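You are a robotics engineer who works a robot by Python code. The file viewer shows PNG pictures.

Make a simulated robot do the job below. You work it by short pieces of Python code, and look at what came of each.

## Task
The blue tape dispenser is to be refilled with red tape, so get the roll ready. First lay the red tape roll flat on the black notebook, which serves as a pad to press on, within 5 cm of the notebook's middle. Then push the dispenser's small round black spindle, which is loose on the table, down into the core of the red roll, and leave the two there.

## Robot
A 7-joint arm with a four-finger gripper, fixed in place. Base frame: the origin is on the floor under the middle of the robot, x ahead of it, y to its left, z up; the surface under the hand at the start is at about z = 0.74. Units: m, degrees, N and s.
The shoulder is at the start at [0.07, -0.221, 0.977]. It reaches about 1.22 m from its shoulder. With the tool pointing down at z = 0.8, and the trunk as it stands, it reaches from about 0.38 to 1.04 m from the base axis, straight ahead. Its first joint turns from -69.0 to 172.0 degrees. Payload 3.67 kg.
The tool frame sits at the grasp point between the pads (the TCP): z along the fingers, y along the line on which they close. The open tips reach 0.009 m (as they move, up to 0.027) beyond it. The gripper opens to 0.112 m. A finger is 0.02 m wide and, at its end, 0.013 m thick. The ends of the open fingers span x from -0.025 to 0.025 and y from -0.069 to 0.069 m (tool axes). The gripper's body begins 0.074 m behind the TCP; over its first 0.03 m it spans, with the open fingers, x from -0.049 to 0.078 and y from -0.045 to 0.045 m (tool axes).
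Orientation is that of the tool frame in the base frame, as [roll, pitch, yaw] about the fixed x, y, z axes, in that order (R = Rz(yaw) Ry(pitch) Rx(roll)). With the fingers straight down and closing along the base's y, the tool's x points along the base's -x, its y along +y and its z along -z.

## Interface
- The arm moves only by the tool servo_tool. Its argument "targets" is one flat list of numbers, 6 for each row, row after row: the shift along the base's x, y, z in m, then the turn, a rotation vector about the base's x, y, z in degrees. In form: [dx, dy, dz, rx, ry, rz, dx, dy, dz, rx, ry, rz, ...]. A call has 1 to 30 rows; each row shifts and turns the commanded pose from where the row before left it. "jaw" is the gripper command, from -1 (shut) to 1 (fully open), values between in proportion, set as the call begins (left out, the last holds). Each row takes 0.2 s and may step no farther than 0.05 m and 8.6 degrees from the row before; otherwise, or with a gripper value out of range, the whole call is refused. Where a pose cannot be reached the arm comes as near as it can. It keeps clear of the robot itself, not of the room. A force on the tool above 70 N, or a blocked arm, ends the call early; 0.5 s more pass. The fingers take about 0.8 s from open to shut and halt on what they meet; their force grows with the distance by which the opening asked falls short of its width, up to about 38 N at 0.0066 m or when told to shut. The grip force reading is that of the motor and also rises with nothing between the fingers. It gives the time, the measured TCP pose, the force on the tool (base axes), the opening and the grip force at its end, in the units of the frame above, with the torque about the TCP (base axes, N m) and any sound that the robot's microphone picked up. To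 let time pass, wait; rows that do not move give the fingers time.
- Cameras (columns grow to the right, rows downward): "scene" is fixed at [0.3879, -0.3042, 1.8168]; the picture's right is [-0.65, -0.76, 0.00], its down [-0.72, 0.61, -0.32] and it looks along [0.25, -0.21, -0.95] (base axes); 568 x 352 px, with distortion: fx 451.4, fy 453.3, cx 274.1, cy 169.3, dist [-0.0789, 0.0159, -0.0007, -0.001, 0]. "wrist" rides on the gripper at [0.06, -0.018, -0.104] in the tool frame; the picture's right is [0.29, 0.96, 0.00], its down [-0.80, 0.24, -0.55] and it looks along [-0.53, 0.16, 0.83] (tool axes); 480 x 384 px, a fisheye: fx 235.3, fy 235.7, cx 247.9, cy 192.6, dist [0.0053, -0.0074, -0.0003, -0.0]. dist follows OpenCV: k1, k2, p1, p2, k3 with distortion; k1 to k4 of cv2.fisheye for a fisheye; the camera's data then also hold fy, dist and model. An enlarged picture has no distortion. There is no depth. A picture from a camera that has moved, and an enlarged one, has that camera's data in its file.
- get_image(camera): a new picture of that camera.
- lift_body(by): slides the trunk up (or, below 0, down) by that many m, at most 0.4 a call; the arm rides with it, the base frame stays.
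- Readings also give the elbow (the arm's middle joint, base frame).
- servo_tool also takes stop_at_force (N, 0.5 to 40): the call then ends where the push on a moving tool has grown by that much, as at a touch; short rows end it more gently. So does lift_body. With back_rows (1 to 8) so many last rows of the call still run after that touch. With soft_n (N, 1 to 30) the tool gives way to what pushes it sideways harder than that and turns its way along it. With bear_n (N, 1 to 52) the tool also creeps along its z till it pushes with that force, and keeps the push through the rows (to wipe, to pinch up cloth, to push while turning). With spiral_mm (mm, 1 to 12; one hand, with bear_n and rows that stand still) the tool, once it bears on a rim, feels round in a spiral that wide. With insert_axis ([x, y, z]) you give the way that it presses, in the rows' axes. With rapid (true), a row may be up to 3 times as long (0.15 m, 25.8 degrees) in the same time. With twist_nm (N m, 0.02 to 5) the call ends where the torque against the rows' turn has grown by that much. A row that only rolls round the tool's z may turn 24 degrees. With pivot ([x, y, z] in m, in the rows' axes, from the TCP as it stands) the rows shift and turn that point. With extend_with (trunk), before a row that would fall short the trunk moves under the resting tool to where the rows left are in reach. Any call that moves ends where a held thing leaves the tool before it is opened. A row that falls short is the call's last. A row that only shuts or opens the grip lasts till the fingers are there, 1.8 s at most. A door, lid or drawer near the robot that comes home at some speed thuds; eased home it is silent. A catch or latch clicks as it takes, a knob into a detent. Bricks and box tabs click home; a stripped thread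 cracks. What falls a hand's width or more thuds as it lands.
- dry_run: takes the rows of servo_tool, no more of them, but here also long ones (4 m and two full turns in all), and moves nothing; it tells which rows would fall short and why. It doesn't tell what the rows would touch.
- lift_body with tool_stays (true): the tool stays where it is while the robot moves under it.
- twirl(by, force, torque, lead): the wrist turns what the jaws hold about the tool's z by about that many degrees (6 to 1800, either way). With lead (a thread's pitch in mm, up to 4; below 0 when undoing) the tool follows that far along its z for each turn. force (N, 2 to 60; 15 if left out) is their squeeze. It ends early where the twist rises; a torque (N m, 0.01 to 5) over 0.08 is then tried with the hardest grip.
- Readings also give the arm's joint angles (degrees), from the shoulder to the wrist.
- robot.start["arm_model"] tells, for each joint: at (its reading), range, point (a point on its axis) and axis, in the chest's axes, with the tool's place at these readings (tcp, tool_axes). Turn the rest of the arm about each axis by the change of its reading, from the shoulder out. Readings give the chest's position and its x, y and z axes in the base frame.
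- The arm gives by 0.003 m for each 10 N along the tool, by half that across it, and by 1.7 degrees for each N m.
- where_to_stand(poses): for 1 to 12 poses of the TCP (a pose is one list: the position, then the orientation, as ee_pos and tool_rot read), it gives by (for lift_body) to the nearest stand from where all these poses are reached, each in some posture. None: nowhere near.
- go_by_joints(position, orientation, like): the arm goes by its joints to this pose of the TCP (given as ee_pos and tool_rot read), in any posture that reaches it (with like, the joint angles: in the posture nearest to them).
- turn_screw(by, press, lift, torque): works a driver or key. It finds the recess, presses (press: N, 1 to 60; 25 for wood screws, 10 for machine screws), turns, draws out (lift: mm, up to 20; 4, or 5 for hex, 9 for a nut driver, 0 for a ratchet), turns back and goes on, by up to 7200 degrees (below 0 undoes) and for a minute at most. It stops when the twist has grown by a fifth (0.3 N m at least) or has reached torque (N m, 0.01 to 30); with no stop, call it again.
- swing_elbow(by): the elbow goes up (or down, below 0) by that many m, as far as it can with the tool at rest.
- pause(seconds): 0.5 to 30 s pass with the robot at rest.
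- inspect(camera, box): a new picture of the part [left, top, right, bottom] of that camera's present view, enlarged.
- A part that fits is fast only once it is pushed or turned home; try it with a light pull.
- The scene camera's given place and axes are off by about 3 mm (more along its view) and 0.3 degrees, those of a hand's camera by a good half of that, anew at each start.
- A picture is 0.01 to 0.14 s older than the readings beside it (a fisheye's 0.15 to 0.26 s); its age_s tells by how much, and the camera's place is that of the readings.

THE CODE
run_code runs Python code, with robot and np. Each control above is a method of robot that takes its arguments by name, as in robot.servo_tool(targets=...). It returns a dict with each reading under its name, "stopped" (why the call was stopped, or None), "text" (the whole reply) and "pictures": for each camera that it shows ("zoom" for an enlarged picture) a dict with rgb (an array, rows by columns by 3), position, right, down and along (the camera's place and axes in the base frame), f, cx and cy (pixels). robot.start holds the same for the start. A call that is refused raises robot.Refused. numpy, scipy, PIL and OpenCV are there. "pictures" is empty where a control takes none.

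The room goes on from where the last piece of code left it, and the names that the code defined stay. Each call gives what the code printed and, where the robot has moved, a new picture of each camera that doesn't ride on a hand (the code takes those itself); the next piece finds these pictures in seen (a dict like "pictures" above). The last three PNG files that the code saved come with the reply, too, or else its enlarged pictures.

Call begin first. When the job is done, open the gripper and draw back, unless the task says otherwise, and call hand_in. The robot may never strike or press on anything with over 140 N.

Request:
begin()

```text
The code runs in /workdir/runs/start0.
clock: 0.0
ee_pos: [0.6745, -0.566, 1.0353]
tool_rot: [-179.9, 0.0, -180.0]
wrist_force: [0.8, -0.8, -0.5]
ft_torque: [0.03, -0.01, -0.02]
grip_width: 0.1118
grip_force: 0.0
joint angles: [159.0, 12.9, -26.2, 91.6, -1.9, -63.9, -28.2]
elbow: [0.2807, -0.3549, 1.4337]
trunk travel left (down, up): [-0.425, 0.415]
chest position: [-0.0007, 0.0001, 0.9772]
chest axes: [[1.0, 0.0002, -0.0002], [-0.0002, 1.0, 0.0005], [0.0002, -0.0005, 1.0]]
at 0 s; pictures: scene
```

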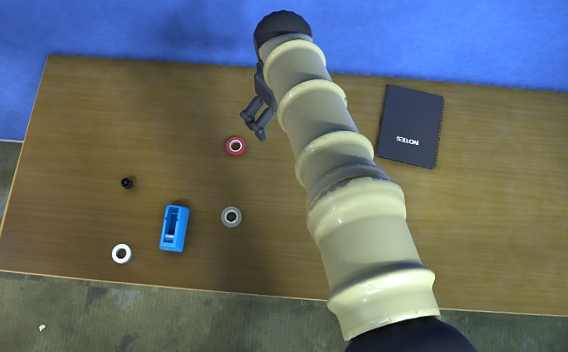

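```python
from PIL import Image
print(robot.start.keys())
for k,v in robot.start.items():
    if k not in('pictures','text'): print(k,v)
p=robot.start['pictures']['scene']
print({k:v for k,v in p.items() if k!='rgb'})
w=robot.get_image(camera='wrist')
print({k:v for k,v in w['pictures']['wrist'].items() if k!='rgb'})
Image.fromarray(w['pictures']['wrist']['rgb']).resize((960,768),Image.LANCZOS).save('w.png')
z=robot.inspect(camera='scene',box=[90,120,270,280])
print({k:(v if k!='rgb' else v.shape) for k,v in z['pictures']['zoom'].items()})
Image.fromarray(z['pictures']['zoom']['rgb']).save('z1.png')
z=robot.inspect(camera='scene',box=[350,70,470,180])
Image.fromarray(z['pictures']['zoom']['rgb']).save('z2.png')
```

```text
dict_keys(['stopped', 'text', 'clock', 'ee_pos', 'tool_rot', 'wrist_force', 'ft_torque', 'grip_width', 'grip_force', 'joint angles', 'elbow', 'trunk travel left (down, up)', 'chest position', 'chest axes', 'pictures', 'arm_model'])
stopped None
clock 0.0
ee_pos [0.6745, -0.566, 1.0353]
tool_rot [-179.9, 0.0, -180.0]
wrist_force [0.8, -0.8, -0.5]
ft_torque [0.03, -0.01, -0.02]
grip_width 0.1118
grip_force 0.0
joint angles [159.0, 12.9, -26.2, 91.6, -1.9, -63.9, -28.2]
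elbow [0.2807, -0.3549, 1.4337]
trunk travel left (down, up) [-0.425, 0.415]
chest position [-0.0007, 0.0001, 0.9772]
chest axes [[1.0, 0.0002, -0.0002], [-0.0002, 1.0, 0.0005], [0.0002, -0.0005, 1.0]]
arm_model {'at': [159.04, 12.93, -26.23, 91.64, -1.91, -63.94, -28.16], 'range': [[-66.0, 170.0], [-23.0, 147.0], [-147.0, 147.0], [2.0, 144.0], [-164.0, 164.0], [-115.0, 115.0], [-172.0, 172.0]], 'point': [[0.0698, -0.1357, 0.0002], [0.0698, -0.221, 0.0002], [0.1242, -0.2558, 0.1422], [0.2804, -0.3529, 0.4585], [0.4156, -0.4267, 0.4239], [0.6742, -0.5652, 0.2807], [0.6742, -0.5652, 0.2257]], 'axis': [[0.0, -1.0, 0.0005], [0.9339, -0.0002, -0.3576], [0.3485, -0.2233, 0.9103], [0.4845, 0.8743, 0.029], [0.7921, -0.4243, -0.4388], [-0.4718, -0.8817, 0.001], [0.0, -0.0012, -1.0]], 'slides': [False, False, False, False, False, False, False], 'tcp': [0.6742, -0.5654, 0.0592], 'tool_axes': [[-1.0, -0.0002, 0.0], [-0.0002, 1.0, -0.0012], [0.0, -0.0012, -1.0]]}
{'position': array([ 0.3879, -0.3042,  1.8168]), 'right': array([-0.6496, -0.7603,  0.    ]), 'down': array([-0.7191,  0.6144, -0.3247]), 'along': array([ 0.2469, -0.2109, -0.9458]), 'f': 451.4, 'cx': 274.1, 'cy': 169.3, 'fy': 453.3, 'dist': array([-0.0789,  0.0159, -0.0007, -0.001 ,  0.    ]), 'model': 'radial', 'age_s': 0.1}
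{'position': array([ 0.6143, -0.5843,  1.1395]), 'right': array([-2.877e-01,  9.577e-01, -4.000e-04]), 'down': array([0.798 , 0.24  , 0.5528]), 'along': array([ 0.5295,  0.1587, -0.8333]), 'f': 235.3, 'cx': 247.9, 'cy': 192.6, 'fy': 235.7, 'dist': array([ 0.0053, -0.0074, -0.0003, -0.    ]), 'model': 'fisheye', 'age_s': 0.262}
{'position': array([ 0.3879, -0.3042,  1.8168]), 'right': array([-0.6496, -0.7603,  0.    ]), 'down': array([-0.7191,  0.6144, -0.3247]), 'along': array([ 0.2469, -0.2109, -0.9458]), 'f': 978.6, 'cx': 491.2, 'cy': 107.7, 'age_s': 0.1, 'rgb': (351, 568, 3)}
at 0 s; pictures: w.png, z1.png, z2.png
```

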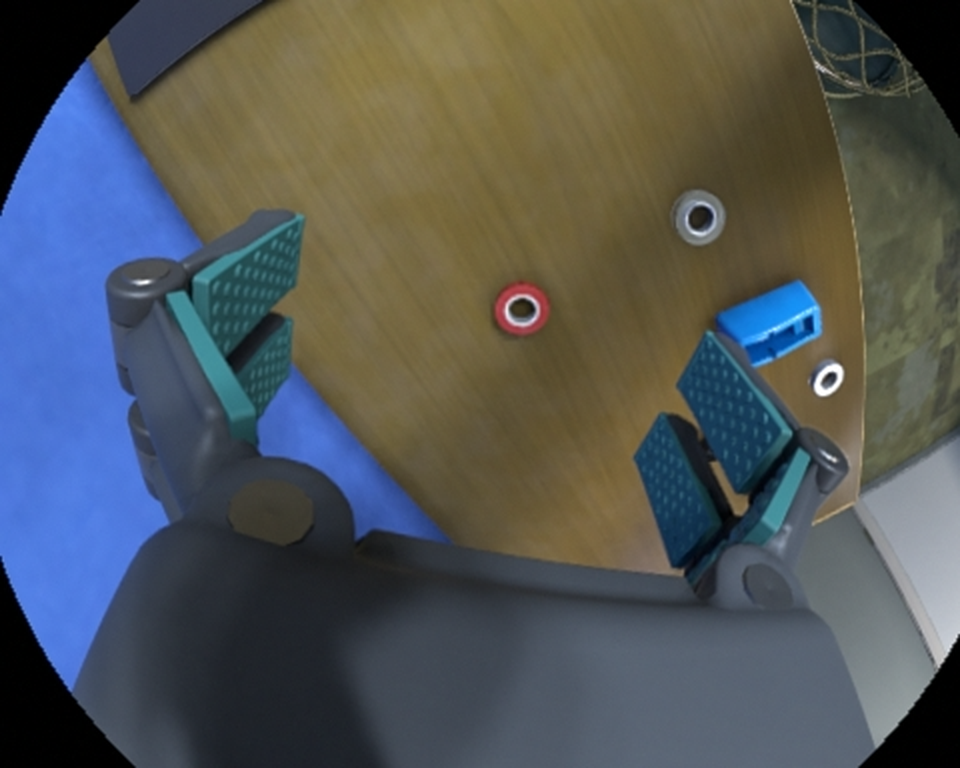

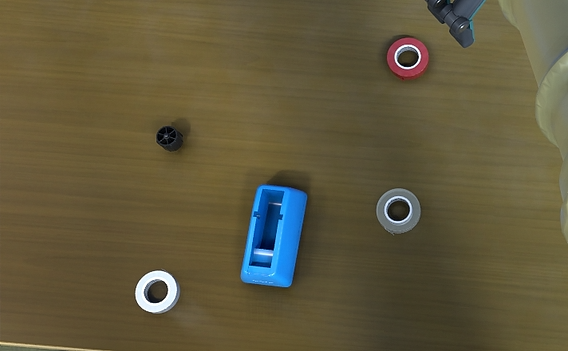

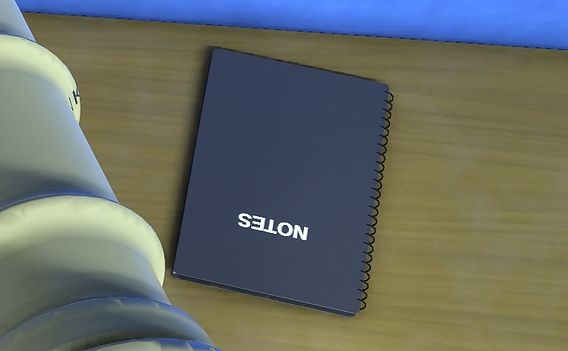

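```python
import cv2
from scipy.spatial.transform import Rotation as Rot
def ray(p,u,v):
    m=p.get('model')
    fy=p.get('fy',p['f'])
    K=np.array([[p['f'],0,p['cx']],[0,fy,p['cy']],[0,0,1.]])
    pt=np.array([[[u,v]]],float)
    if m=='fisheye': x,y=cv2.fisheye.undistortPoints(pt,K,np.array(p['dist'],float))[0,0]
    elif m=='radial': x,y=cv2.undistortPoints(pt,K,np.array(p['dist'],float))[0,0]
    else: x,y=(u-p['cx'])/p['f'],(v-p['cy'])/fy
    d=x*np.array(p['right'])+y*np.array(p['down'])+np.array(p['along'])
    return d/np.linalg.norm(d)
def onz(p,u,v,z):
    d=ray(p,u,v); o=np.array(p['position']); return o+d*(z-o[2])/d[2]
def proj(p,P):
    P=np.atleast_2d(P)-np.array(p['position'])
    c=np.stack([P@np.array(p['right']),P@np.array(p['down']),P@np.array(p['along'])],1)
    m=p.get('model'); fy=p.get('fy',p['f'])
    K=np.array([[p['f'],0,p['cx']],[0,fy,p['cy']],[0,0,1.]])
    if m=='fisheye': return cv2.fisheye.projectPoints(c[None].astype(float),np.zeros(3),np.zeros(3),K,np.array(p['dist'],float))[0].reshape(-1,2)
    d=np.array(p['dist'],float) if m=='radial' else np.zeros(5)
    return cv2.projectPoints(c.astype(float),np.zeros(3),np.zeros(3),K,d)[0].reshape(-1,2)
def zoom(cam,box,name=None,s=1):
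    z=robot.inspect(camera=cam,box=[int(b) for b in box])['pictures']['zoom']
    if name:
        im=Image.fromarray(z['rgb']); im.resize((int(im.width*s),int(im.height*s)),Image.LANCZOS).save(name)
    return z
zs=zoom('scene',[100,165,156,201],'z1.png',1.5)
zr=zoom('scene',[208,127,264,163],'z2.png',1.5)
S0=robot.start['pictures']['scene']
for n,(u,v),z in [('red',(235.5,145.5),.755),('spin',(127,183),.76),('grey',(231,216),.755),('white',(121,253),.755),('disp',(175,228),.78),('nb1',(387,85),.75),('nb2',(443,96),.75),('nb3',(435,168),.75),('nb4',(377,156),.75)]:
    print(n,onz(S0,u,v,z))
print({k:v for k,v in zs.items() if k!='rgb'})
```

```text
red [ 0.77688799 -0.50784851  0.755     ]
spin [ 0.87246742 -0.24063719  0.76      ]
grey [ 0.64247868 -0.38531216  0.755     ]
white [ 0.7415915  -0.13056844  0.755     ]
disp [ 0.69908482 -0.26563103  0.78      ]
nb1 [ 0.65047262 -0.92835909  0.75      ]
nb2 [ 0.52914179 -1.0213554   0.75      ]
nb3 [ 0.40458838 -0.85365178  0.75      ]
nb4 [ 0.52380386 -0.76355865  0.75      ]
{'position': array([ 0.3879, -0.3042,  1.8168]), 'right': array([-0.6496, -0.7603,  0.    ]), 'down': array([-0.7191,  0.6144, -0.3247]), 'along': array([ 0.2469, -0.2109, -0.9458]), 'f': 4369.6, 'cx': 1710.0, 'cy': 41.4, 'age_s': 0.1}
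at 0 s; pictures: z1.png, z2.png
```

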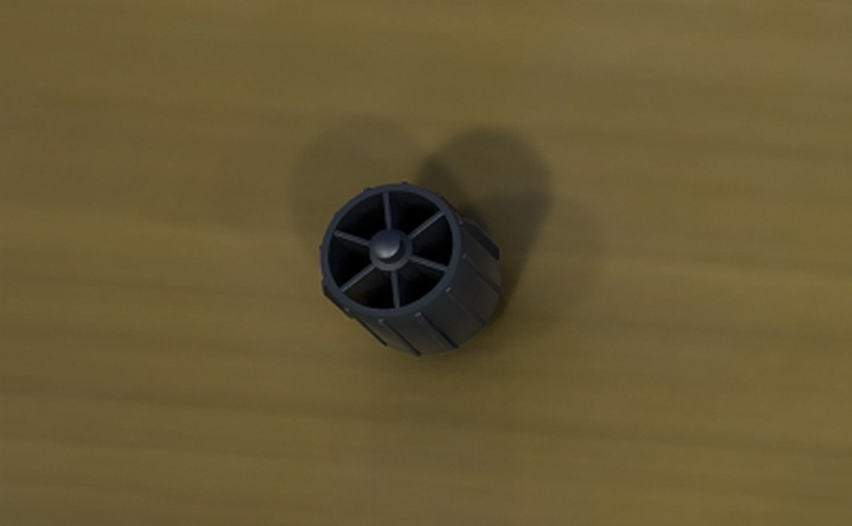

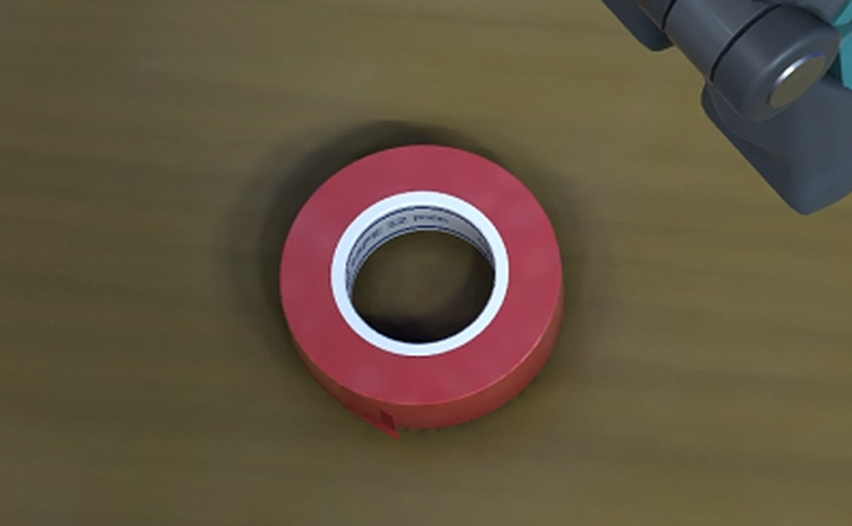

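```python
st={'r':robot.start}
def upd(r):
    if 'ee_pos' in r: st['r']=r
    return r
def pose():
    r=st['r']; return np.array(r['ee_pos'],float),Rot.from_euler('xyz',r['tool_rot'],degrees=True)
def Rdown(yaw):  # yaw 0 = start orientation
    return Rot.from_euler('z',yaw,degrees=True)*Rot.from_matrix(np.diag([-1.,1,-1]))
def brief(r):
    print({k:r.get(k) for k in ['stopped','clock','ee_pos','tool_rot','wrist_force','ft_torque','grip_width','grip_force','joint angles']})
cmd={'p':np.array([0.6745,-0.566,1.0353]),'R':pose()[1]}
def rows_to(p,R=None,step=0.04,astep=7,frm=None):
    p0,R0=frm if frm else pose()
    d=np.array(p,float)-p0
    rv=(R*R0.inv()).as_rotvec(degrees=True) if R is not None else np.zeros(3)
    n=int(max(1,np.ceil(np.linalg.norm(d)/step),np.ceil(np.linalg.norm(rv)/astep)))
    return [list(d/n)+list(rv/n)]*n
def flat(rows): return [float(x) for r in rows for x in r]
def move(p,R=None,step=0.04,astep=7,quiet=False,**kw):
    rows=rows_to(p,R,step,astep)
    for i in range(0,len(rows),30):
        r=upd(robot.servo_tool(targets=flat(rows[i:i+30]),**kw))
        if r['stopped']: break
    if not quiet: brief(r)
    return r
def wpic(name=None,s=2):
    p=robot.get_image(camera='wrist')['pictures']['wrist']
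    if name: Image.fromarray(p['rgb']).resize((480*s,384*s),Image.LANCZOS).save(name)
    return p
def wzoom(P,half,name=None,s=1.5):
    p=wpic(); u,v=proj(p,P)[0]
    return zoom('wrist',[max(0,u-half*1.25),max(0,v-half),min(480,u+half*1.25),min(384,v+half)],name,s)
red=np.array([0.777,-0.508,0.752])
print(robot.dry_run(targets=flat(rows_to([0.777,-0.508,0.86],Rdown(0))))['text'])
r=move([0.777,-0.508,0.86],Rdown(0))
print(r['text'])
w1=wpic('w.png')
zr1=wzoom(red,45,'z1.png')
```

```text
every row is in reach
{'stopped': None, 'clock': 1.9, 'ee_pos': [0.7767, -0.5086, 0.8595], 'tool_rot': [-179.9, 0.0, -180.0], 'wrist_force': [-0.9, 0.3, 0.0], 'ft_torque': [0.01, -0.04, 0.0], 'grip_width': 0.1118, 'grip_force': 0.0, 'joint angles': [141.7, 13.2, -18.1, 88.2, 1.6, -51.7, -23.3]}
clock: 1.9
ee_pos: [0.7767, -0.5086, 0.8595]
tool_rot: [-179.9, 0.0, -180.0]
wrist_force: [-0.9, 0.3, 0.0]
ft_torque: [0.01, -0.04, 0.0]
grip_width: 0.1118
grip_force: 0.0
joint angles: [141.7, 13.2, -18.1, 88.2, 1.6, -51.7, -23.3]
elbow: [0.4087, -0.3506, 1.3472]
joints allow a turn about the tool's z of: [230.0, -190.0]
trunk travel left (down, up): [-0.425, 0.415]
chest position: [-0.0009, 0.0003, 0.9773]
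chest axes: [[1.0, -0.0001, 0.0], [0.0001, 1.0, 0.0002], [0.0, -0.0002, 1.0]]
at 2 s; pictures: scene, w.png, z1.png
```

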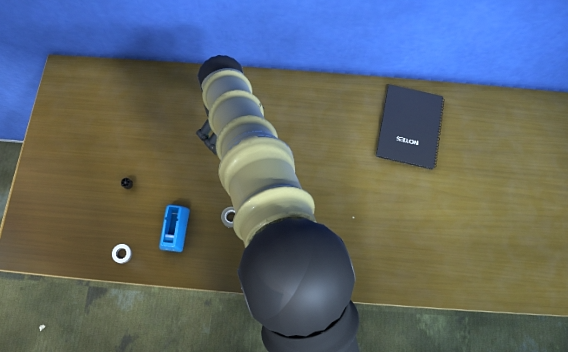

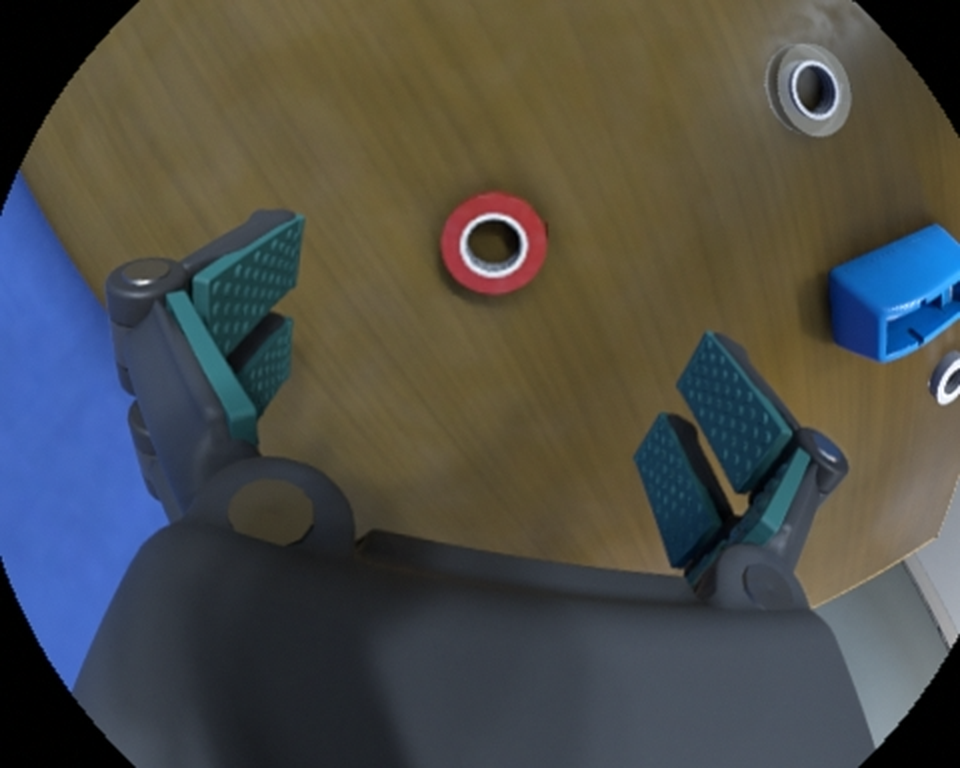

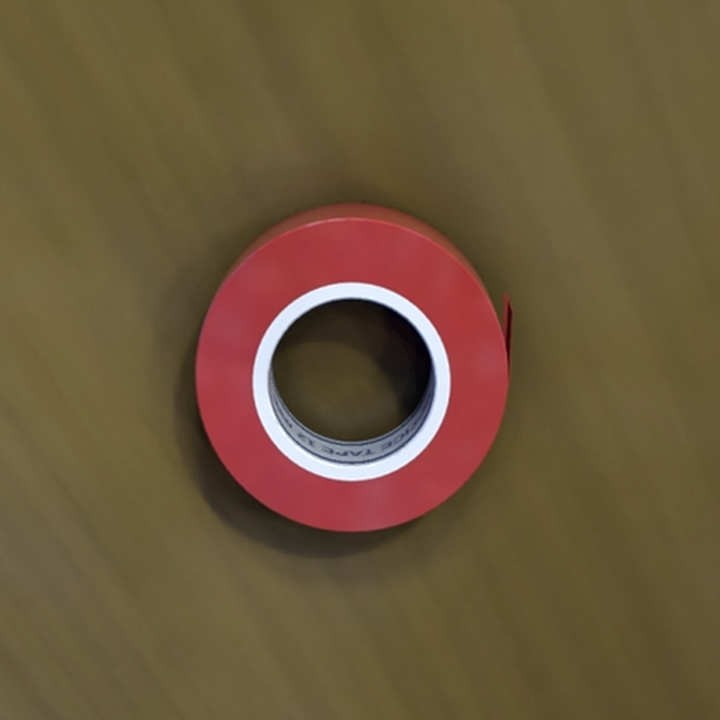

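```python
def circfit(P):
    A=np.c_[2*P[:,0],2*P[:,1],np.ones(len(P))]; b=(P[:,:2]**2).sum(1)
    s=np.linalg.lstsq(A,b,rcond=None)[0]; r=np.sqrt(s[2]+s[0]**2+s[1]**2)
    return s[:2],r,np.std(np.linalg.norm(P[:,:2]-s[:2],axis=1))
def ring_contour(z):
    rgb=z['rgb'].astype(int)
    m=((rgb[...,1]>140)&(rgb[...,2]>150)).astype(np.uint8)
    cs,_=cv2.findContours(m,cv2.RETR_EXTERNAL,cv2.CHAIN_APPROX_NONE)
    c=max(cs,key=cv2.contourArea)[:,0,:].astype(float)
    return c
def ring(z,h):
    c=ring_contour(z)
    P=np.array([onz(z,u,v,h) for u,v in c[::3]])
    return circfit(P)
views=[zr1]
for p,yaw in [([0.83,-0.508,0.85],0),([0.76,-0.56,0.85],0),([0.777,-0.45,0.85],0),([0.777,-0.508,0.85],-60)]:
    move(p,Rdown(yaw),quiet=True); upd(robot.pause(seconds=0.5))
    views.append(wzoom(red,45))
for h in (0.745,0.75,0.755,0.76):
    print(h)
    for z in views+[zr]: print('  ',[np.round(x,4) for x in ring(z,h)])
Image.fromarray(np.hstack([v['rgb'][:384,:480] for v in views[1:]])).save('z1.png')
```

```text
0.745
   [array([ 0.7795, -0.5091]), np.float64(0.0159), np.float64(0.0001)]
   [array([ 0.7777, -0.5097]), np.float64(0.0158), np.float64(0.0001)]
   [array([ 0.7803, -0.5072]), np.float64(0.0158), np.float64(0.0001)]
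   [array([ 0.7808, -0.5126]), np.float64(0.0158), np.float64(0.0001)]
   [array([ 0.7773, -0.5108]), np.float64(0.0158), np.float64(0.0001)]
   [array([ 0.7803, -0.5095]), np.float64(0.0154), np.float64(0.0001)]
0.75
   [array([ 0.778 , -0.5095]), np.float64(0.0155), np.float64(0.0001)]
   [array([ 0.7775, -0.5101]), np.float64(0.0154), np.float64(0.0001)]
   [array([ 0.7784, -0.5089]), np.float64(0.0154), np.float64(0.0001)]
   [array([ 0.7793, -0.5115]), np.float64(0.0154), np.float64(0.0001)]
   [array([ 0.7762, -0.5098]), np.float64(0.0154), np.float64(0.0001)]
   [array([ 0.7785, -0.5086]), np.float64(0.0153), np.float64(0.0001)]
0.755
   [array([ 0.7766, -0.5099]), np.float64(0.0152), np.float64(0.0001)]
   [array([ 0.7773, -0.5105]), np.float64(0.015), np.float64(0.0001)]
   [array([ 0.7766, -0.5106]), np.float64(0.015), np.float64(0.0001)]
   [array([ 0.7779, -0.5105]), np.float64(0.015), np.float64(0.0001)]
   [array([ 0.775 , -0.5087]), np.float64(0.015), np.float64(0.0001)]
   [array([ 0.7767, -0.5076]), np.float64(0.0152), np.float64(0.0001)]
0.76
   [array([ 0.7752, -0.5103]), np.float64(0.0148), np.float64(0.0001)]
   [array([ 0.7771, -0.5109]), np.float64(0.0146), np.float64(0.0001)]
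   [array([ 0.7747, -0.5123]), np.float64(0.0146), np.float64(0.0001)]
   [array([ 0.7764, -0.5094]), np.float64(0.0147), np.float64(0.0001)]
   [array([ 0.7738, -0.5076]), np.float64(0.0146), np.float64(0.0001)]
   [array([ 0.7748, -0.5067]), np.float64(0.0151), np.float64(0.0001)]
at 11 s; pictures: scene, z1.png
```

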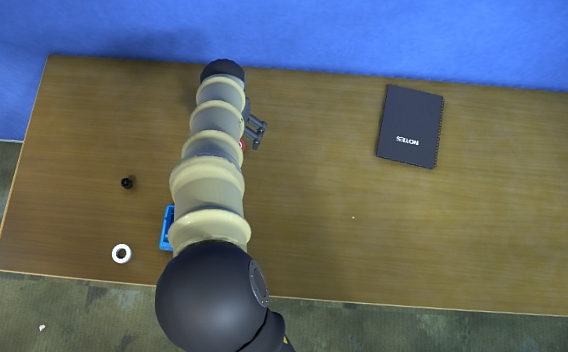

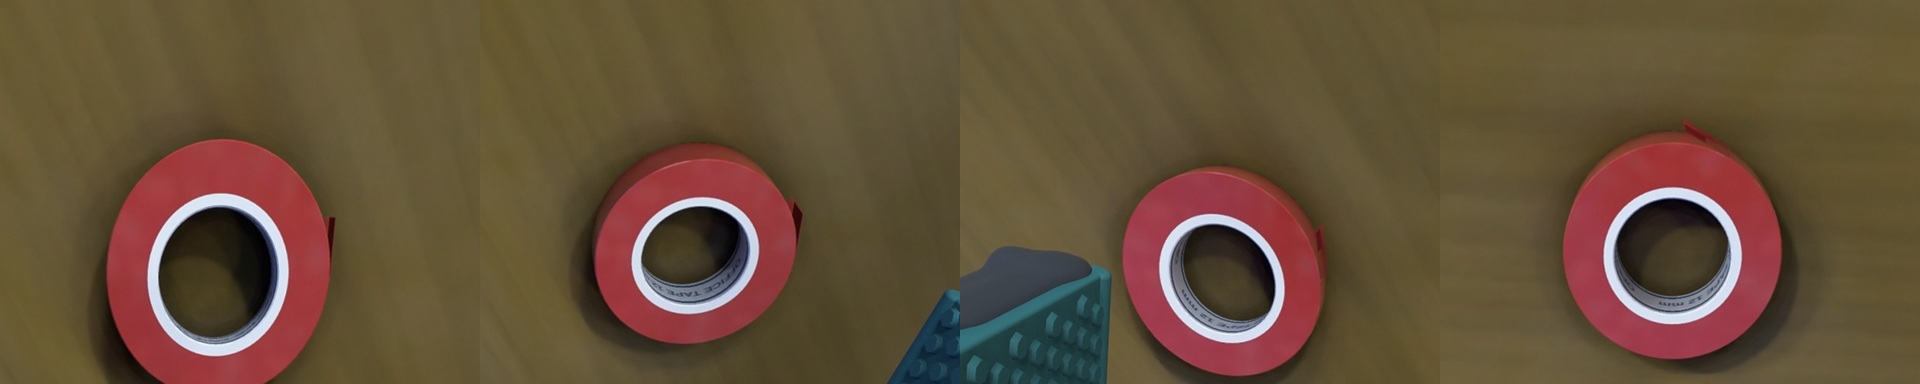

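```python
cal=[]
def grab(P,half=45):
    upd(robot.pause(seconds=0.5)); z=wzoom(P,half); z['tp'],z['tR']=pose(); return z
for p,yaw in [([0.777,-0.51,0.82],-60),([0.777,-0.51,0.82],-120),([0.777,-0.51,0.86],-150),([0.80,-0.48,0.86],-90),([0.777,-0.51,0.82],0),([0.777,-0.51,0.82],60),([0.777,-0.51,0.82],120),([0.777,-0.51,0.88],90),([0.82,-0.53,0.85],30),([0.777,-0.51,0.92],0)]:
    if abs((Rdown(yaw)*pose()[1].inv()).magnitude())>np.radians(170): print('big')
    r=move(p,Rdown(yaw),quiet=True)
    z=grab(red); cal.append(z); print(yaw,r['stopped'],r['ee_pos'],r['tool_rot'],[np.round(x,4) for x in ring(z,0.754)])
print(cal[0]['rgb'].shape)
Image.fromarray(np.vstack([np.hstack([cv2.resize(v['rgb'],(300,300)) for v in cal[i:i+5]]) for i in (0,5)])).save('z1.png')
```

```text
-60 None [0.7769, -0.5101, 0.8215] [179.9, -0.2, 119.9] [array([ 0.7753, -0.5106]), np.float64(0.0151), np.float64(0.0001)]
-120 None [0.7774, -0.509, 0.8208] [-179.9, 0.0, 59.9] [array([ 0.7759, -0.5096]), np.float64(0.015), np.float64(0.0001)]
-150 None [0.7782, -0.5089, 0.8599] [179.9, 0.2, 29.9] [array([ 0.7757, -0.5089]), np.float64(0.0151), np.float64(0.0001)]
-90 None [0.7999, -0.4813, 0.8589] [-179.9, 0.1, 90.4] [array([ 0.7767, -0.511 ]), np.float64(0.0152), np.float64(0.0001)]
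0 None [0.7755, -0.5095, 0.8212] [-179.8, -0.2, -179.9] [array([ 0.7773, -0.5094]), np.float64(0.0151), np.float64(0.0001)]
60 None [0.777, -0.511, 0.8194] [179.8, -0.1, -119.9] [array([ 0.7777, -0.5099]), np.float64(0.0149), np.float64(0.0001)]
120 None [0.7776, -0.5098, 0.8196] [180.0, 0.3, -59.9] [array([ 0.7771, -0.5076]), np.float64(0.0151), np.float64(0.0001)]
90 None [0.7772, -0.5107, 0.88] [-179.8, 0.1, -90.1] [array([ 0.7777, -0.5079]), np.float64(0.0151), np.float64(0.0001)]
30 None [0.8193, -0.5312, 0.8517] [179.9, -0.4, -150.0] [array([ 0.7769, -0.51  ]), np.float64(0.0151), np.float64(0.0001)]
0 None [0.7772, -0.5098, 0.92] [-179.9, 0.4, 179.6] [array([ 0.7781, -0.5104]), np.float64(0.0151), np.float64(0.0001)]
(480, 480, 3)
at 34 s; pictures: scene, z1.png
```

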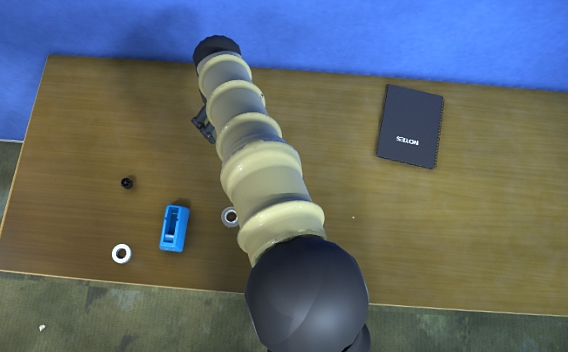

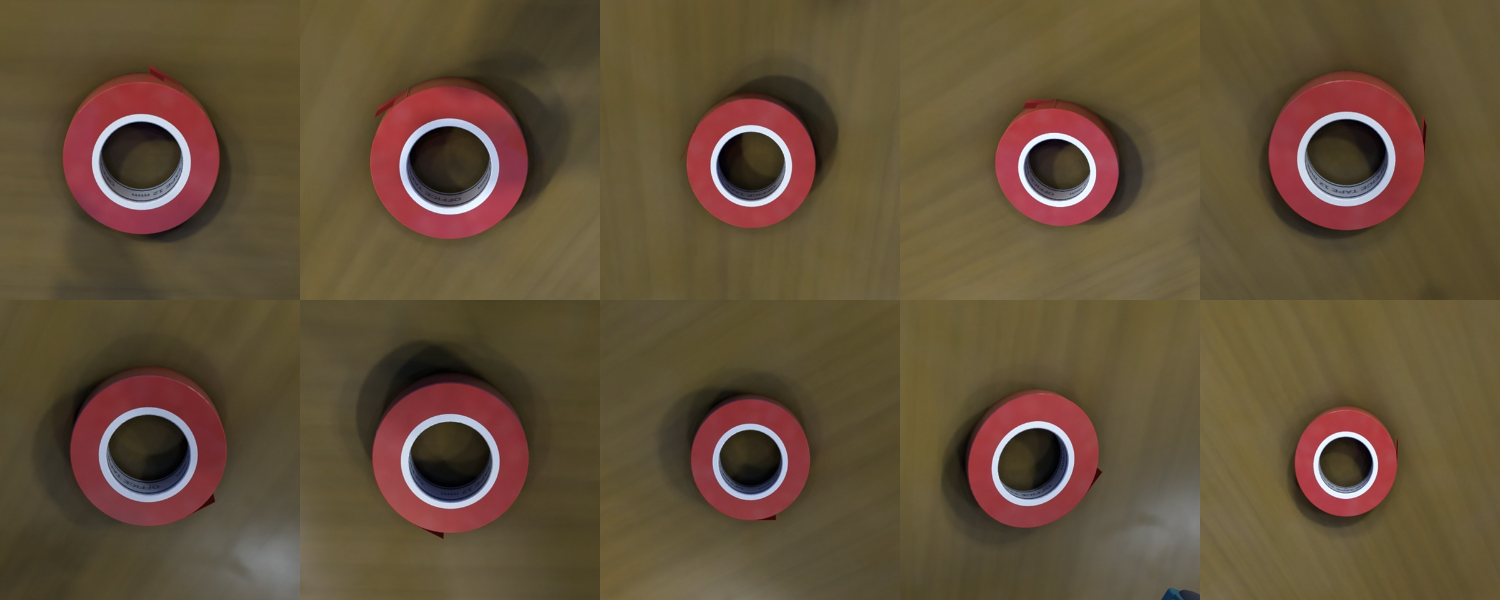

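```python
spin=np.array([0.872,-0.241,0.755])
move([0.872,-0.241,0.92],Rdown(0),quiet=True)
sv=[]
for p,yaw in [([0.872,-0.241,0.83],0),([0.92,-0.241,0.83],0),([0.80,-0.30,0.85],0)]:
    r=move(p,Rdown(yaw)); sv.append(grab(spin,28))
    if len(sv)==1: wpic('w.png')
Image.fromarray(np.hstack([cv2.resize(v['rgb'],(640,640),interpolation=cv2.INTER_CUBIC) for v in sv])).save('z1.png')
print([v['rgb'].shape for v in sv])
```

```text
{'stopped': None, 'clock': 37.4, 'ee_pos': [0.8722, -0.2412, 0.8297], 'tool_rot': [179.7, -0.3, 179.7], 'wrist_force': [-0.3, 0.0, -0.1], 'ft_torque': [-0.02, 0.0, 0.01], 'grip_width': 0.1118, 'grip_force': 0.1, 'joint angles': [133.7, -3.6, -6.6, 81.3, 9.4, -53.3, -7.4]}
{'stopped': None, 'clock': 38.6, 'ee_pos': [0.9191, -0.2392, 0.8284], 'tool_rot': [-180.0, 0.0, 179.8], 'wrist_force': [-0.6, -1.3, 0.4], 'ft_torque': [0.0, 0.01, 0.01], 'grip_width': 0.1118, 'grip_force': 0.2, 'joint angles': [128.9, -3.9, -7.9, 71.8, 10.1, -58.0, -7.1]}
{'stopped': None, 'clock': 40.4, 'ee_pos': [0.7993, -0.3004, 0.8501], 'tool_rot': [-180.0, -0.2, -179.6], 'wrist_force': [0.8, -0.6, -0.4], 'ft_torque': [0.0, 0.02, 0.01], 'grip_width': 0.1118, 'grip_force': 0.0, 'joint angles': [141.6, -0.4, -9.2, 93.6, 8.0, -48.7, -12.6]}
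[(480, 480, 3), (480, 480, 3), (480, 480, 3)]
at 41 s; pictures: scene, w.png, z1.png
```

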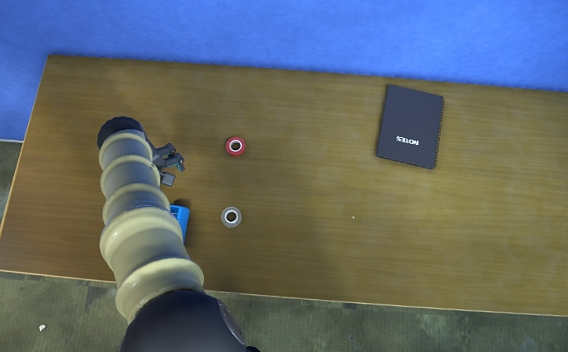

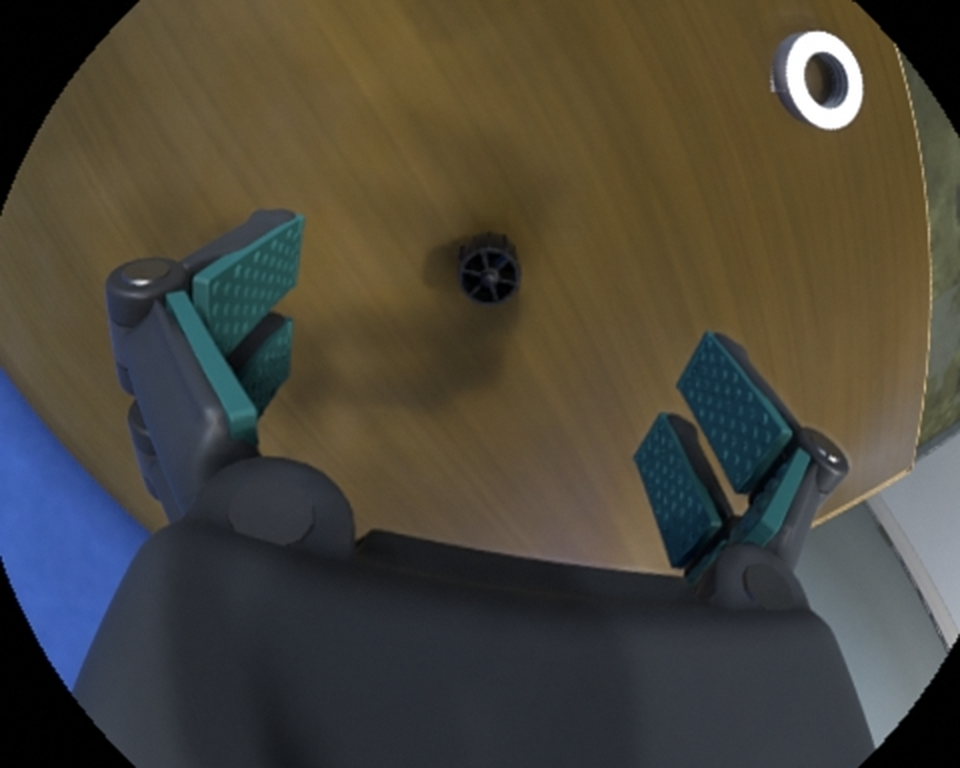

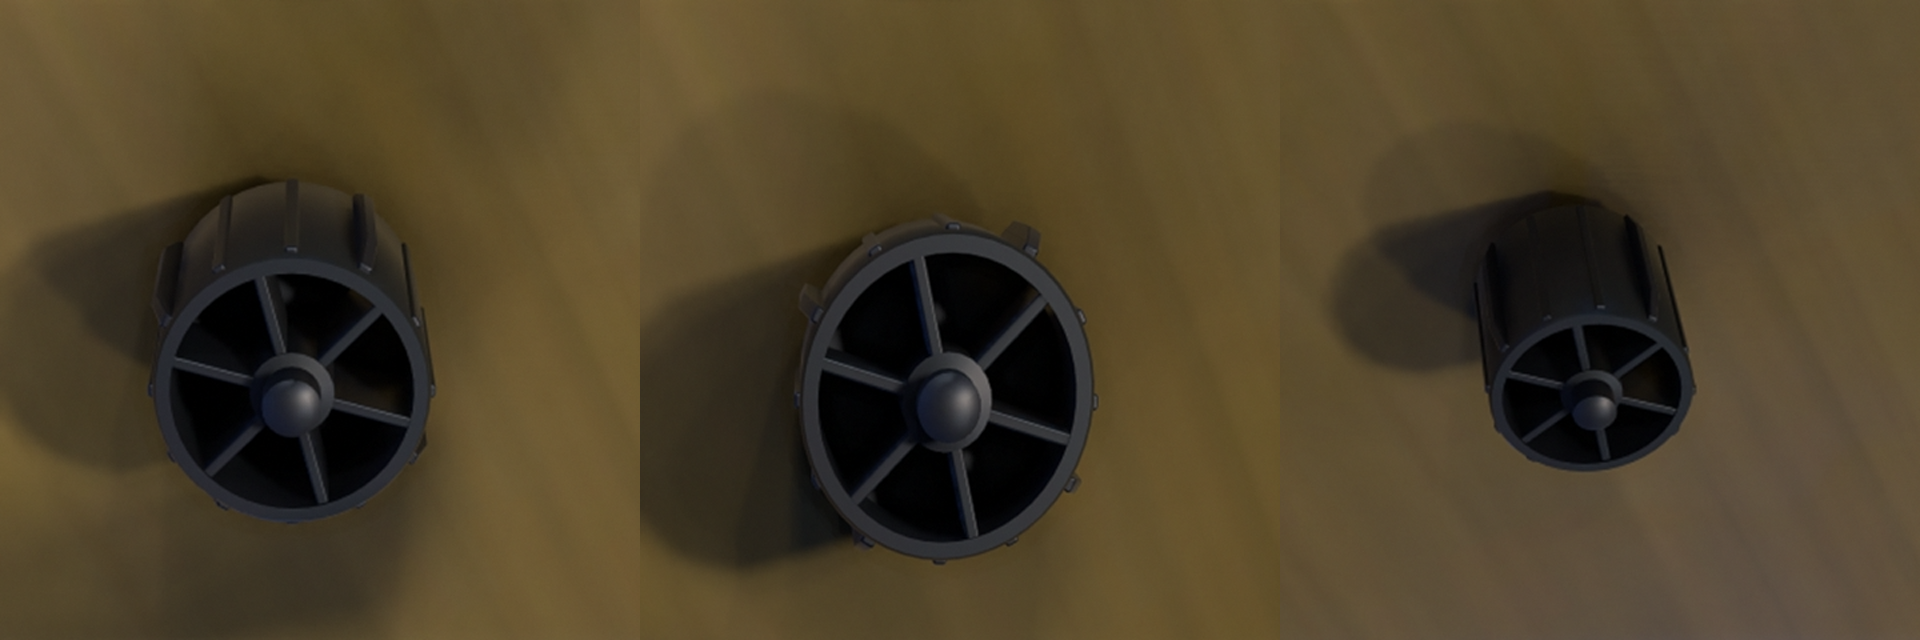

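```python
def tri(obs):
    A=np.zeros((3,3));b=np.zeros(3)
    for p,u,v in obs:
        d=ray(p,u,v);M=np.eye(3)-np.outer(d,d);A+=M;b+=M@np.array(p['position'])
    X=np.linalg.solve(A,b)
    return X,[float(np.round(np.linalg.norm(np.cross(ray(p,u,v),X-np.array(p['position']))),4)) for p,u,v in obs]
k=480/640
print('top centre',tri([(sv[0],292*k,390*k),(sv[1],(947-640)*k,397*k),(sv[2],(1592-1280)*k,392*k),(zs,390/1.5,251/1.5)]))
Rt=Rot.from_euler('x',35,degrees=True)*Rdown(90)
print(Rt.as_matrix().round(2))
print(robot.dry_run(targets=flat(rows_to([0.86,-0.34,0.88],Rdown(90))+rows_to([0.86,-0.33,0.815],Rt,frm=(np.array([0.86,-0.34,0.88]),Rdown(90)))))['text'])
move([0.86,-0.34,0.88],Rdown(90))
move([0.86,-0.33,0.815],Rt)
side=grab(spin,24); wpic('w.png')
Image.fromarray(side['rgb']).resize((960,960),Image.LANCZOS).save('z1.png')
print({k:v for k,v in side.items() if k!='rgb'})
```

```text
top centre (array([ 0.87386808, -0.24130371,  0.76618043]), [0.0021, 0.0001, 0.0004, 0.0021])
[[-0.   -1.    0.  ]
 [-0.82  0.    0.57]
 [-0.57  0.   -0.82]]
every row is in reach
{'stopped': None, 'clock': 44.0, 'ee_pos': [0.8637, -0.3394, 0.881], 'tool_rot': [180.0, 0.2, -90.0], 'wrist_force': [0.0, -0.1, -0.1], 'ft_torque': [0.03, -0.02, 0.0], 'grip_width': 0.1118, 'grip_force': 0.0, 'joint angles': [137.3, 17.2, 8.4, 80.2, -21.3, -59.4, -84.2]}
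{'stopped': None, 'clock': 45.4, 'ee_pos': [0.86, -0.3292, 0.8167], 'tool_rot': [179.9, 34.8, -89.9], 'wrist_force': [0.4, -0.3, 1.2], 'ft_torque': [-0.01, -0.02, 0.02], 'grip_width': 0.1118, 'grip_force': 0.0, 'joint angles': [126.9, 36.5, 23.3, 77.8, -7.2, -60.3, -98.1]}
{'position': array([ 0.8787, -0.4379,  0.8662]), 'right': array([-0.9573, -0.2389, -0.1627]), 'down': array([-0.2392,  0.3385,  0.9101]), 'along': array([-0.1624,  0.9101, -0.3812]), 'f': 1790.6, 'cx': 429.3, 'cy': 511.0, 'age_s': 0.25, 'tp': array([ 0.8603, -0.3291,  0.8157]), 'tR': Rotation.from_matrix(array([[ 0.00143318, -0.99999522, -0.00274141],
                            [-0.82114796, -0.00274141,  0.57070878],
                            [-0.57071357,  0.00143318, -0.82114796]]))}
at 46 s; pictures: scene, w.png, z1.png
```

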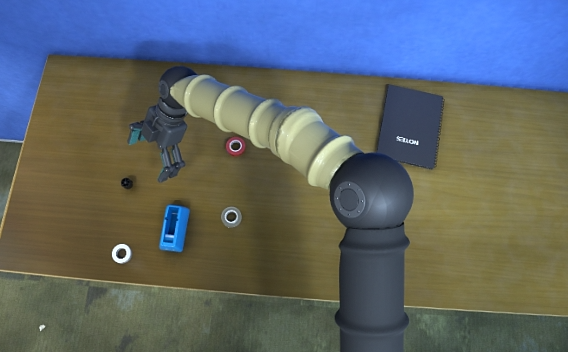

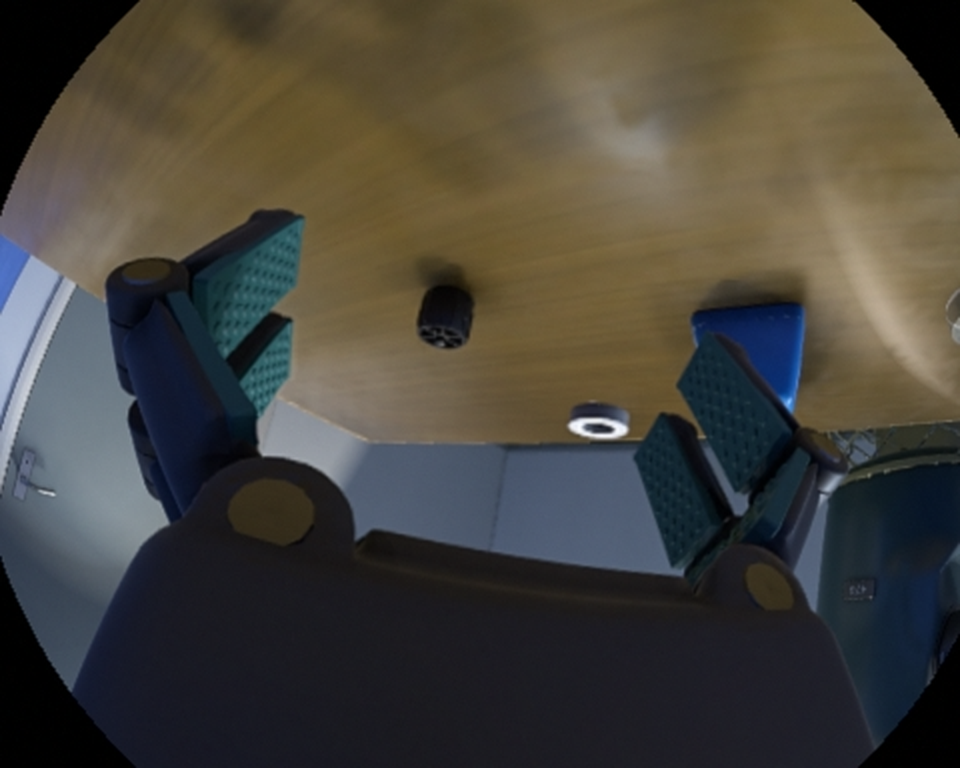

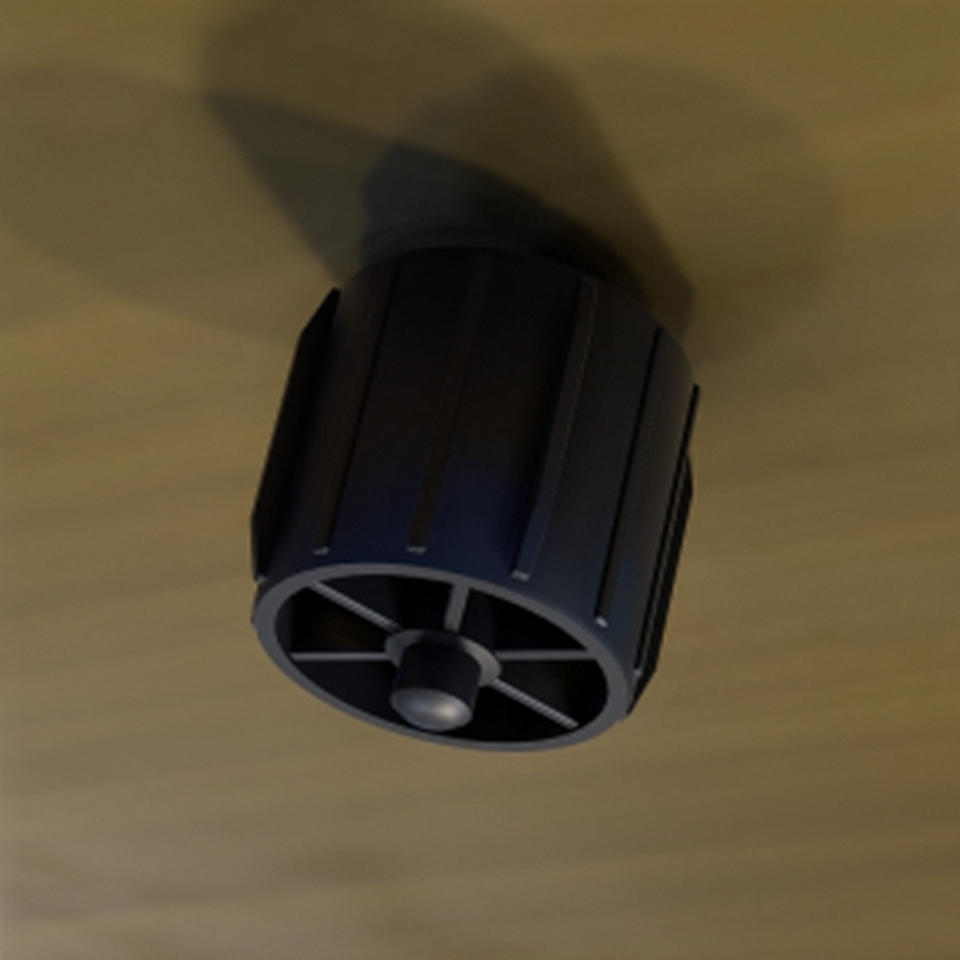

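```python
X,e=tri([(sv[0],292*k,390*k),(sv[1],(947-640)*k,397*k),(sv[2],(1592-1280)*k,392*k),(side,444/2,657/2)]);print(X,e)
def overlay(p,circles,name,s=2,gamma=0.55):
    im=(255*(p['rgb']/255.)**gamma).astype(np.uint8)
    im=cv2.resize(im,None,fx=s,fy=s,interpolation=cv2.INTER_CUBIC)
    t=np.linspace(0,2*np.pi,60)
    for c,r,col in circles:
        P=np.array(c)+np.c_[r*np.cos(t),r*np.sin(t),0*t]
        for u,v in proj(p,P): cv2.circle(im,(int(round((u+.5)*s)),int(round((v+.5)*s))),1,col,-1)
    if name: Image.fromarray(im).save(name)
    return im
c=onz(side,444/2,657/2,X[2])
overlay(side,[(c,0.0117,(255,0,0)),(c-[0,0,0.019],0.0117,(0,255,0)),(c+[0,0,0.004],0.0025,(255,255,0))],'z1.png')
print(c)
```

```text
[ 0.87318334 -0.24232727  0.76774771] [0.0013, 0.0011, 0.0004, 0.0004]
[ 0.87281767 -0.24250695  0.76774771]
at 46 s; pictures: z1.png
```

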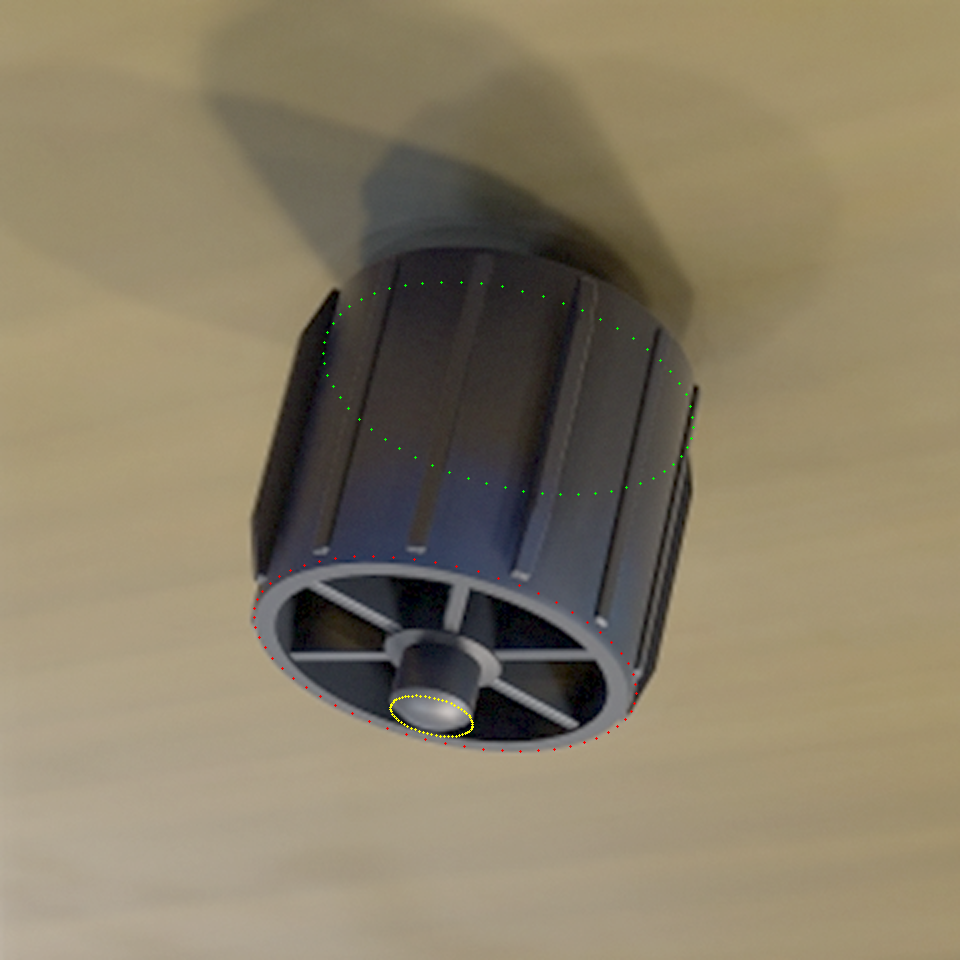

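```python
spin_top=np.array([0.873,-0.2423,0.7677])
move([0.85,-0.36,0.89],Rdown(90),quiet=True)
move([0.80,-0.45,0.89],Rdown(0),quiet=True)
move([0.7768,-0.5095,0.85],Rdown(-60))
def jaw(j,n=2):
    r=upd(robot.servo_tool(targets=[0.]*6*n,jaw=float(j))); return r
fp={}
for j in (0.2,-0.1,-0.57):
    r=jaw(j,5); upd(robot.pause(seconds=0.5)); p=wpic(); p['tp'],p['tR']=pose(); p['w']=st['r']['grip_width']; fp[j]=p; print(j,p['w'],st['r']['grip_force'])
Image.fromarray(np.hstack([cv2.resize(p['rgb'][60:260,140:380],None,fx=3,fy=3,interpolation=cv2.INTER_CUBIC) for p in fp.values()])).save('z1.png')
```

```text
{'stopped': None, 'clock': 53.9, 'ee_pos': [0.7773, -0.5134, 0.85], 'tool_rot': [179.6, -0.2, 120.0], 'wrist_force': [1.1, -0.4, 0.7], 'ft_torque': [-0.01, 0.01, 0.01], 'grip_width': 0.1118, 'grip_force': 0.1, 'joint angles': [137.1, 4.6, -28.5, 88.2, 20.4, -53.0, 22.8]}
0.2 0.0668 0.1
-0.1 0.0499 0.1
-0.57 0.0241 0.0
at 60 s; pictures: scene
```

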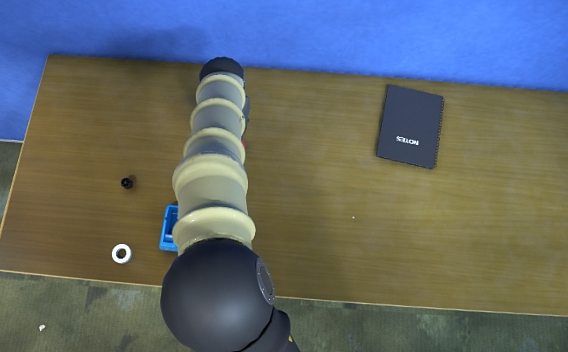

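```python
brief(st['r'])
Image.fromarray(np.hstack([cv2.resize(p['rgb'][60:260,140:340],None,fx=3,fy=3,interpolation=cv2.INTER_CUBIC) for p in fp.values()])).save('z2.png')
for p in fp.values(): print(p['tp'])
```

```text
{'stopped': None, 'clock': 59.5, 'ee_pos': [0.7763, -0.5127, 0.8504], 'tool_rot': [-179.9, -0.1, 120.3], 'wrist_force': [-0.4, 0.0, -0.2], 'ft_torque': [0.0, 0.01, 0.01], 'grip_width': 0.0241, 'grip_force': 0.0, 'joint angles': [137.0, 4.3, -28.6, 88.1, 20.2, -53.3, 23.1]}
[ 0.7778 -0.5114  0.8495]
[ 0.7774 -0.5115  0.8496]
[ 0.7763 -0.5127  0.8504]
at 60 s; pictures: z2.png
```

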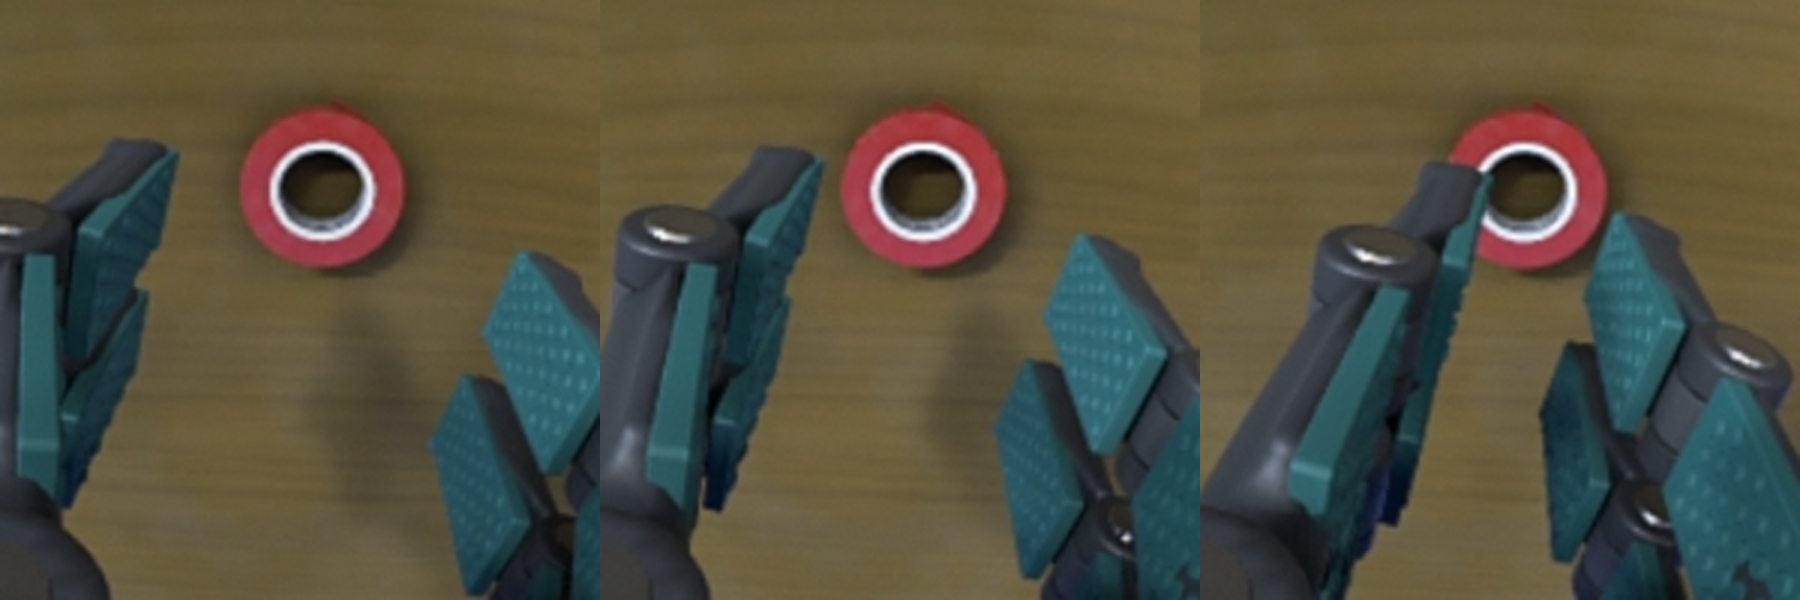

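```python
def totool(p):
    q=dict(p); Ri=p['tR'].inv()
    q['position']=Ri.apply(np.array(p['position'])-p['tp'])
    for k_ in('right','down','along'): q[k_]=Ri.apply(np.array(p[k_]))
    return q
allv=cal+sv+[side]+list(fp.values())
CT={k_:np.mean([totool(p)[k_] for p in allv],0) for k_ in('position','right','down','along')}
print(CT, np.std([totool(p)['position'] for p in allv],0))
def T(p):
    q=dict(p); q.update(CT); return q
def onax(p,u,v,ax,val):
    d=ray(p,u,v);o=np.array(p['position']);return o+d*(val-o[ax])/d[ax]
for j,pts in [(0.2,[(178,152),(521,254)]),(-0.1,[(824-600,160),(1079-600,237)]),(-0.57,[(1493-1200,176),(1615-1200,214)])]:
    print(j,fp[j]['w'],[onax(T(fp[j]),140+(u+.5)/3-.5,60+(v+.5)/3-.5,0,0.025).round(4) for u,v in pts])
print([onax(T(w1),u/2,v/2,0,0.025).round(4) for u,v in [(303,216),(709,333)]])
```

```text
{'position': array([ 0.05979683, -0.01743599, -0.10438113]), 'right': array([2.87931462e-01, 9.57659014e-01, 9.17051645e-04]), 'down': array([-0.7973304 ,  0.2402721 , -0.55366287]), 'along': array([-0.53044588,  0.15868914,  0.83274031])} [0.00061933 0.00066258 0.00093584]
0.2 0.0668 [array([ 0.025 , -0.0338,  0.0162]), array([0.025 , 0.0309, 0.0151])]
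-0.1 0.0499 [array([ 0.025 , -0.0257,  0.0183]), array([0.025 , 0.0226, 0.0169])]
-0.57 0.0241 [array([ 0.025 , -0.013 ,  0.0198]), array([0.025 , 0.0101, 0.0184])]
[array([ 0.025 , -0.0552,  0.0023]), array([0.025 , 0.0532, 0.0019])]
at 60 s; pictures: none, as the robot has not moved
```

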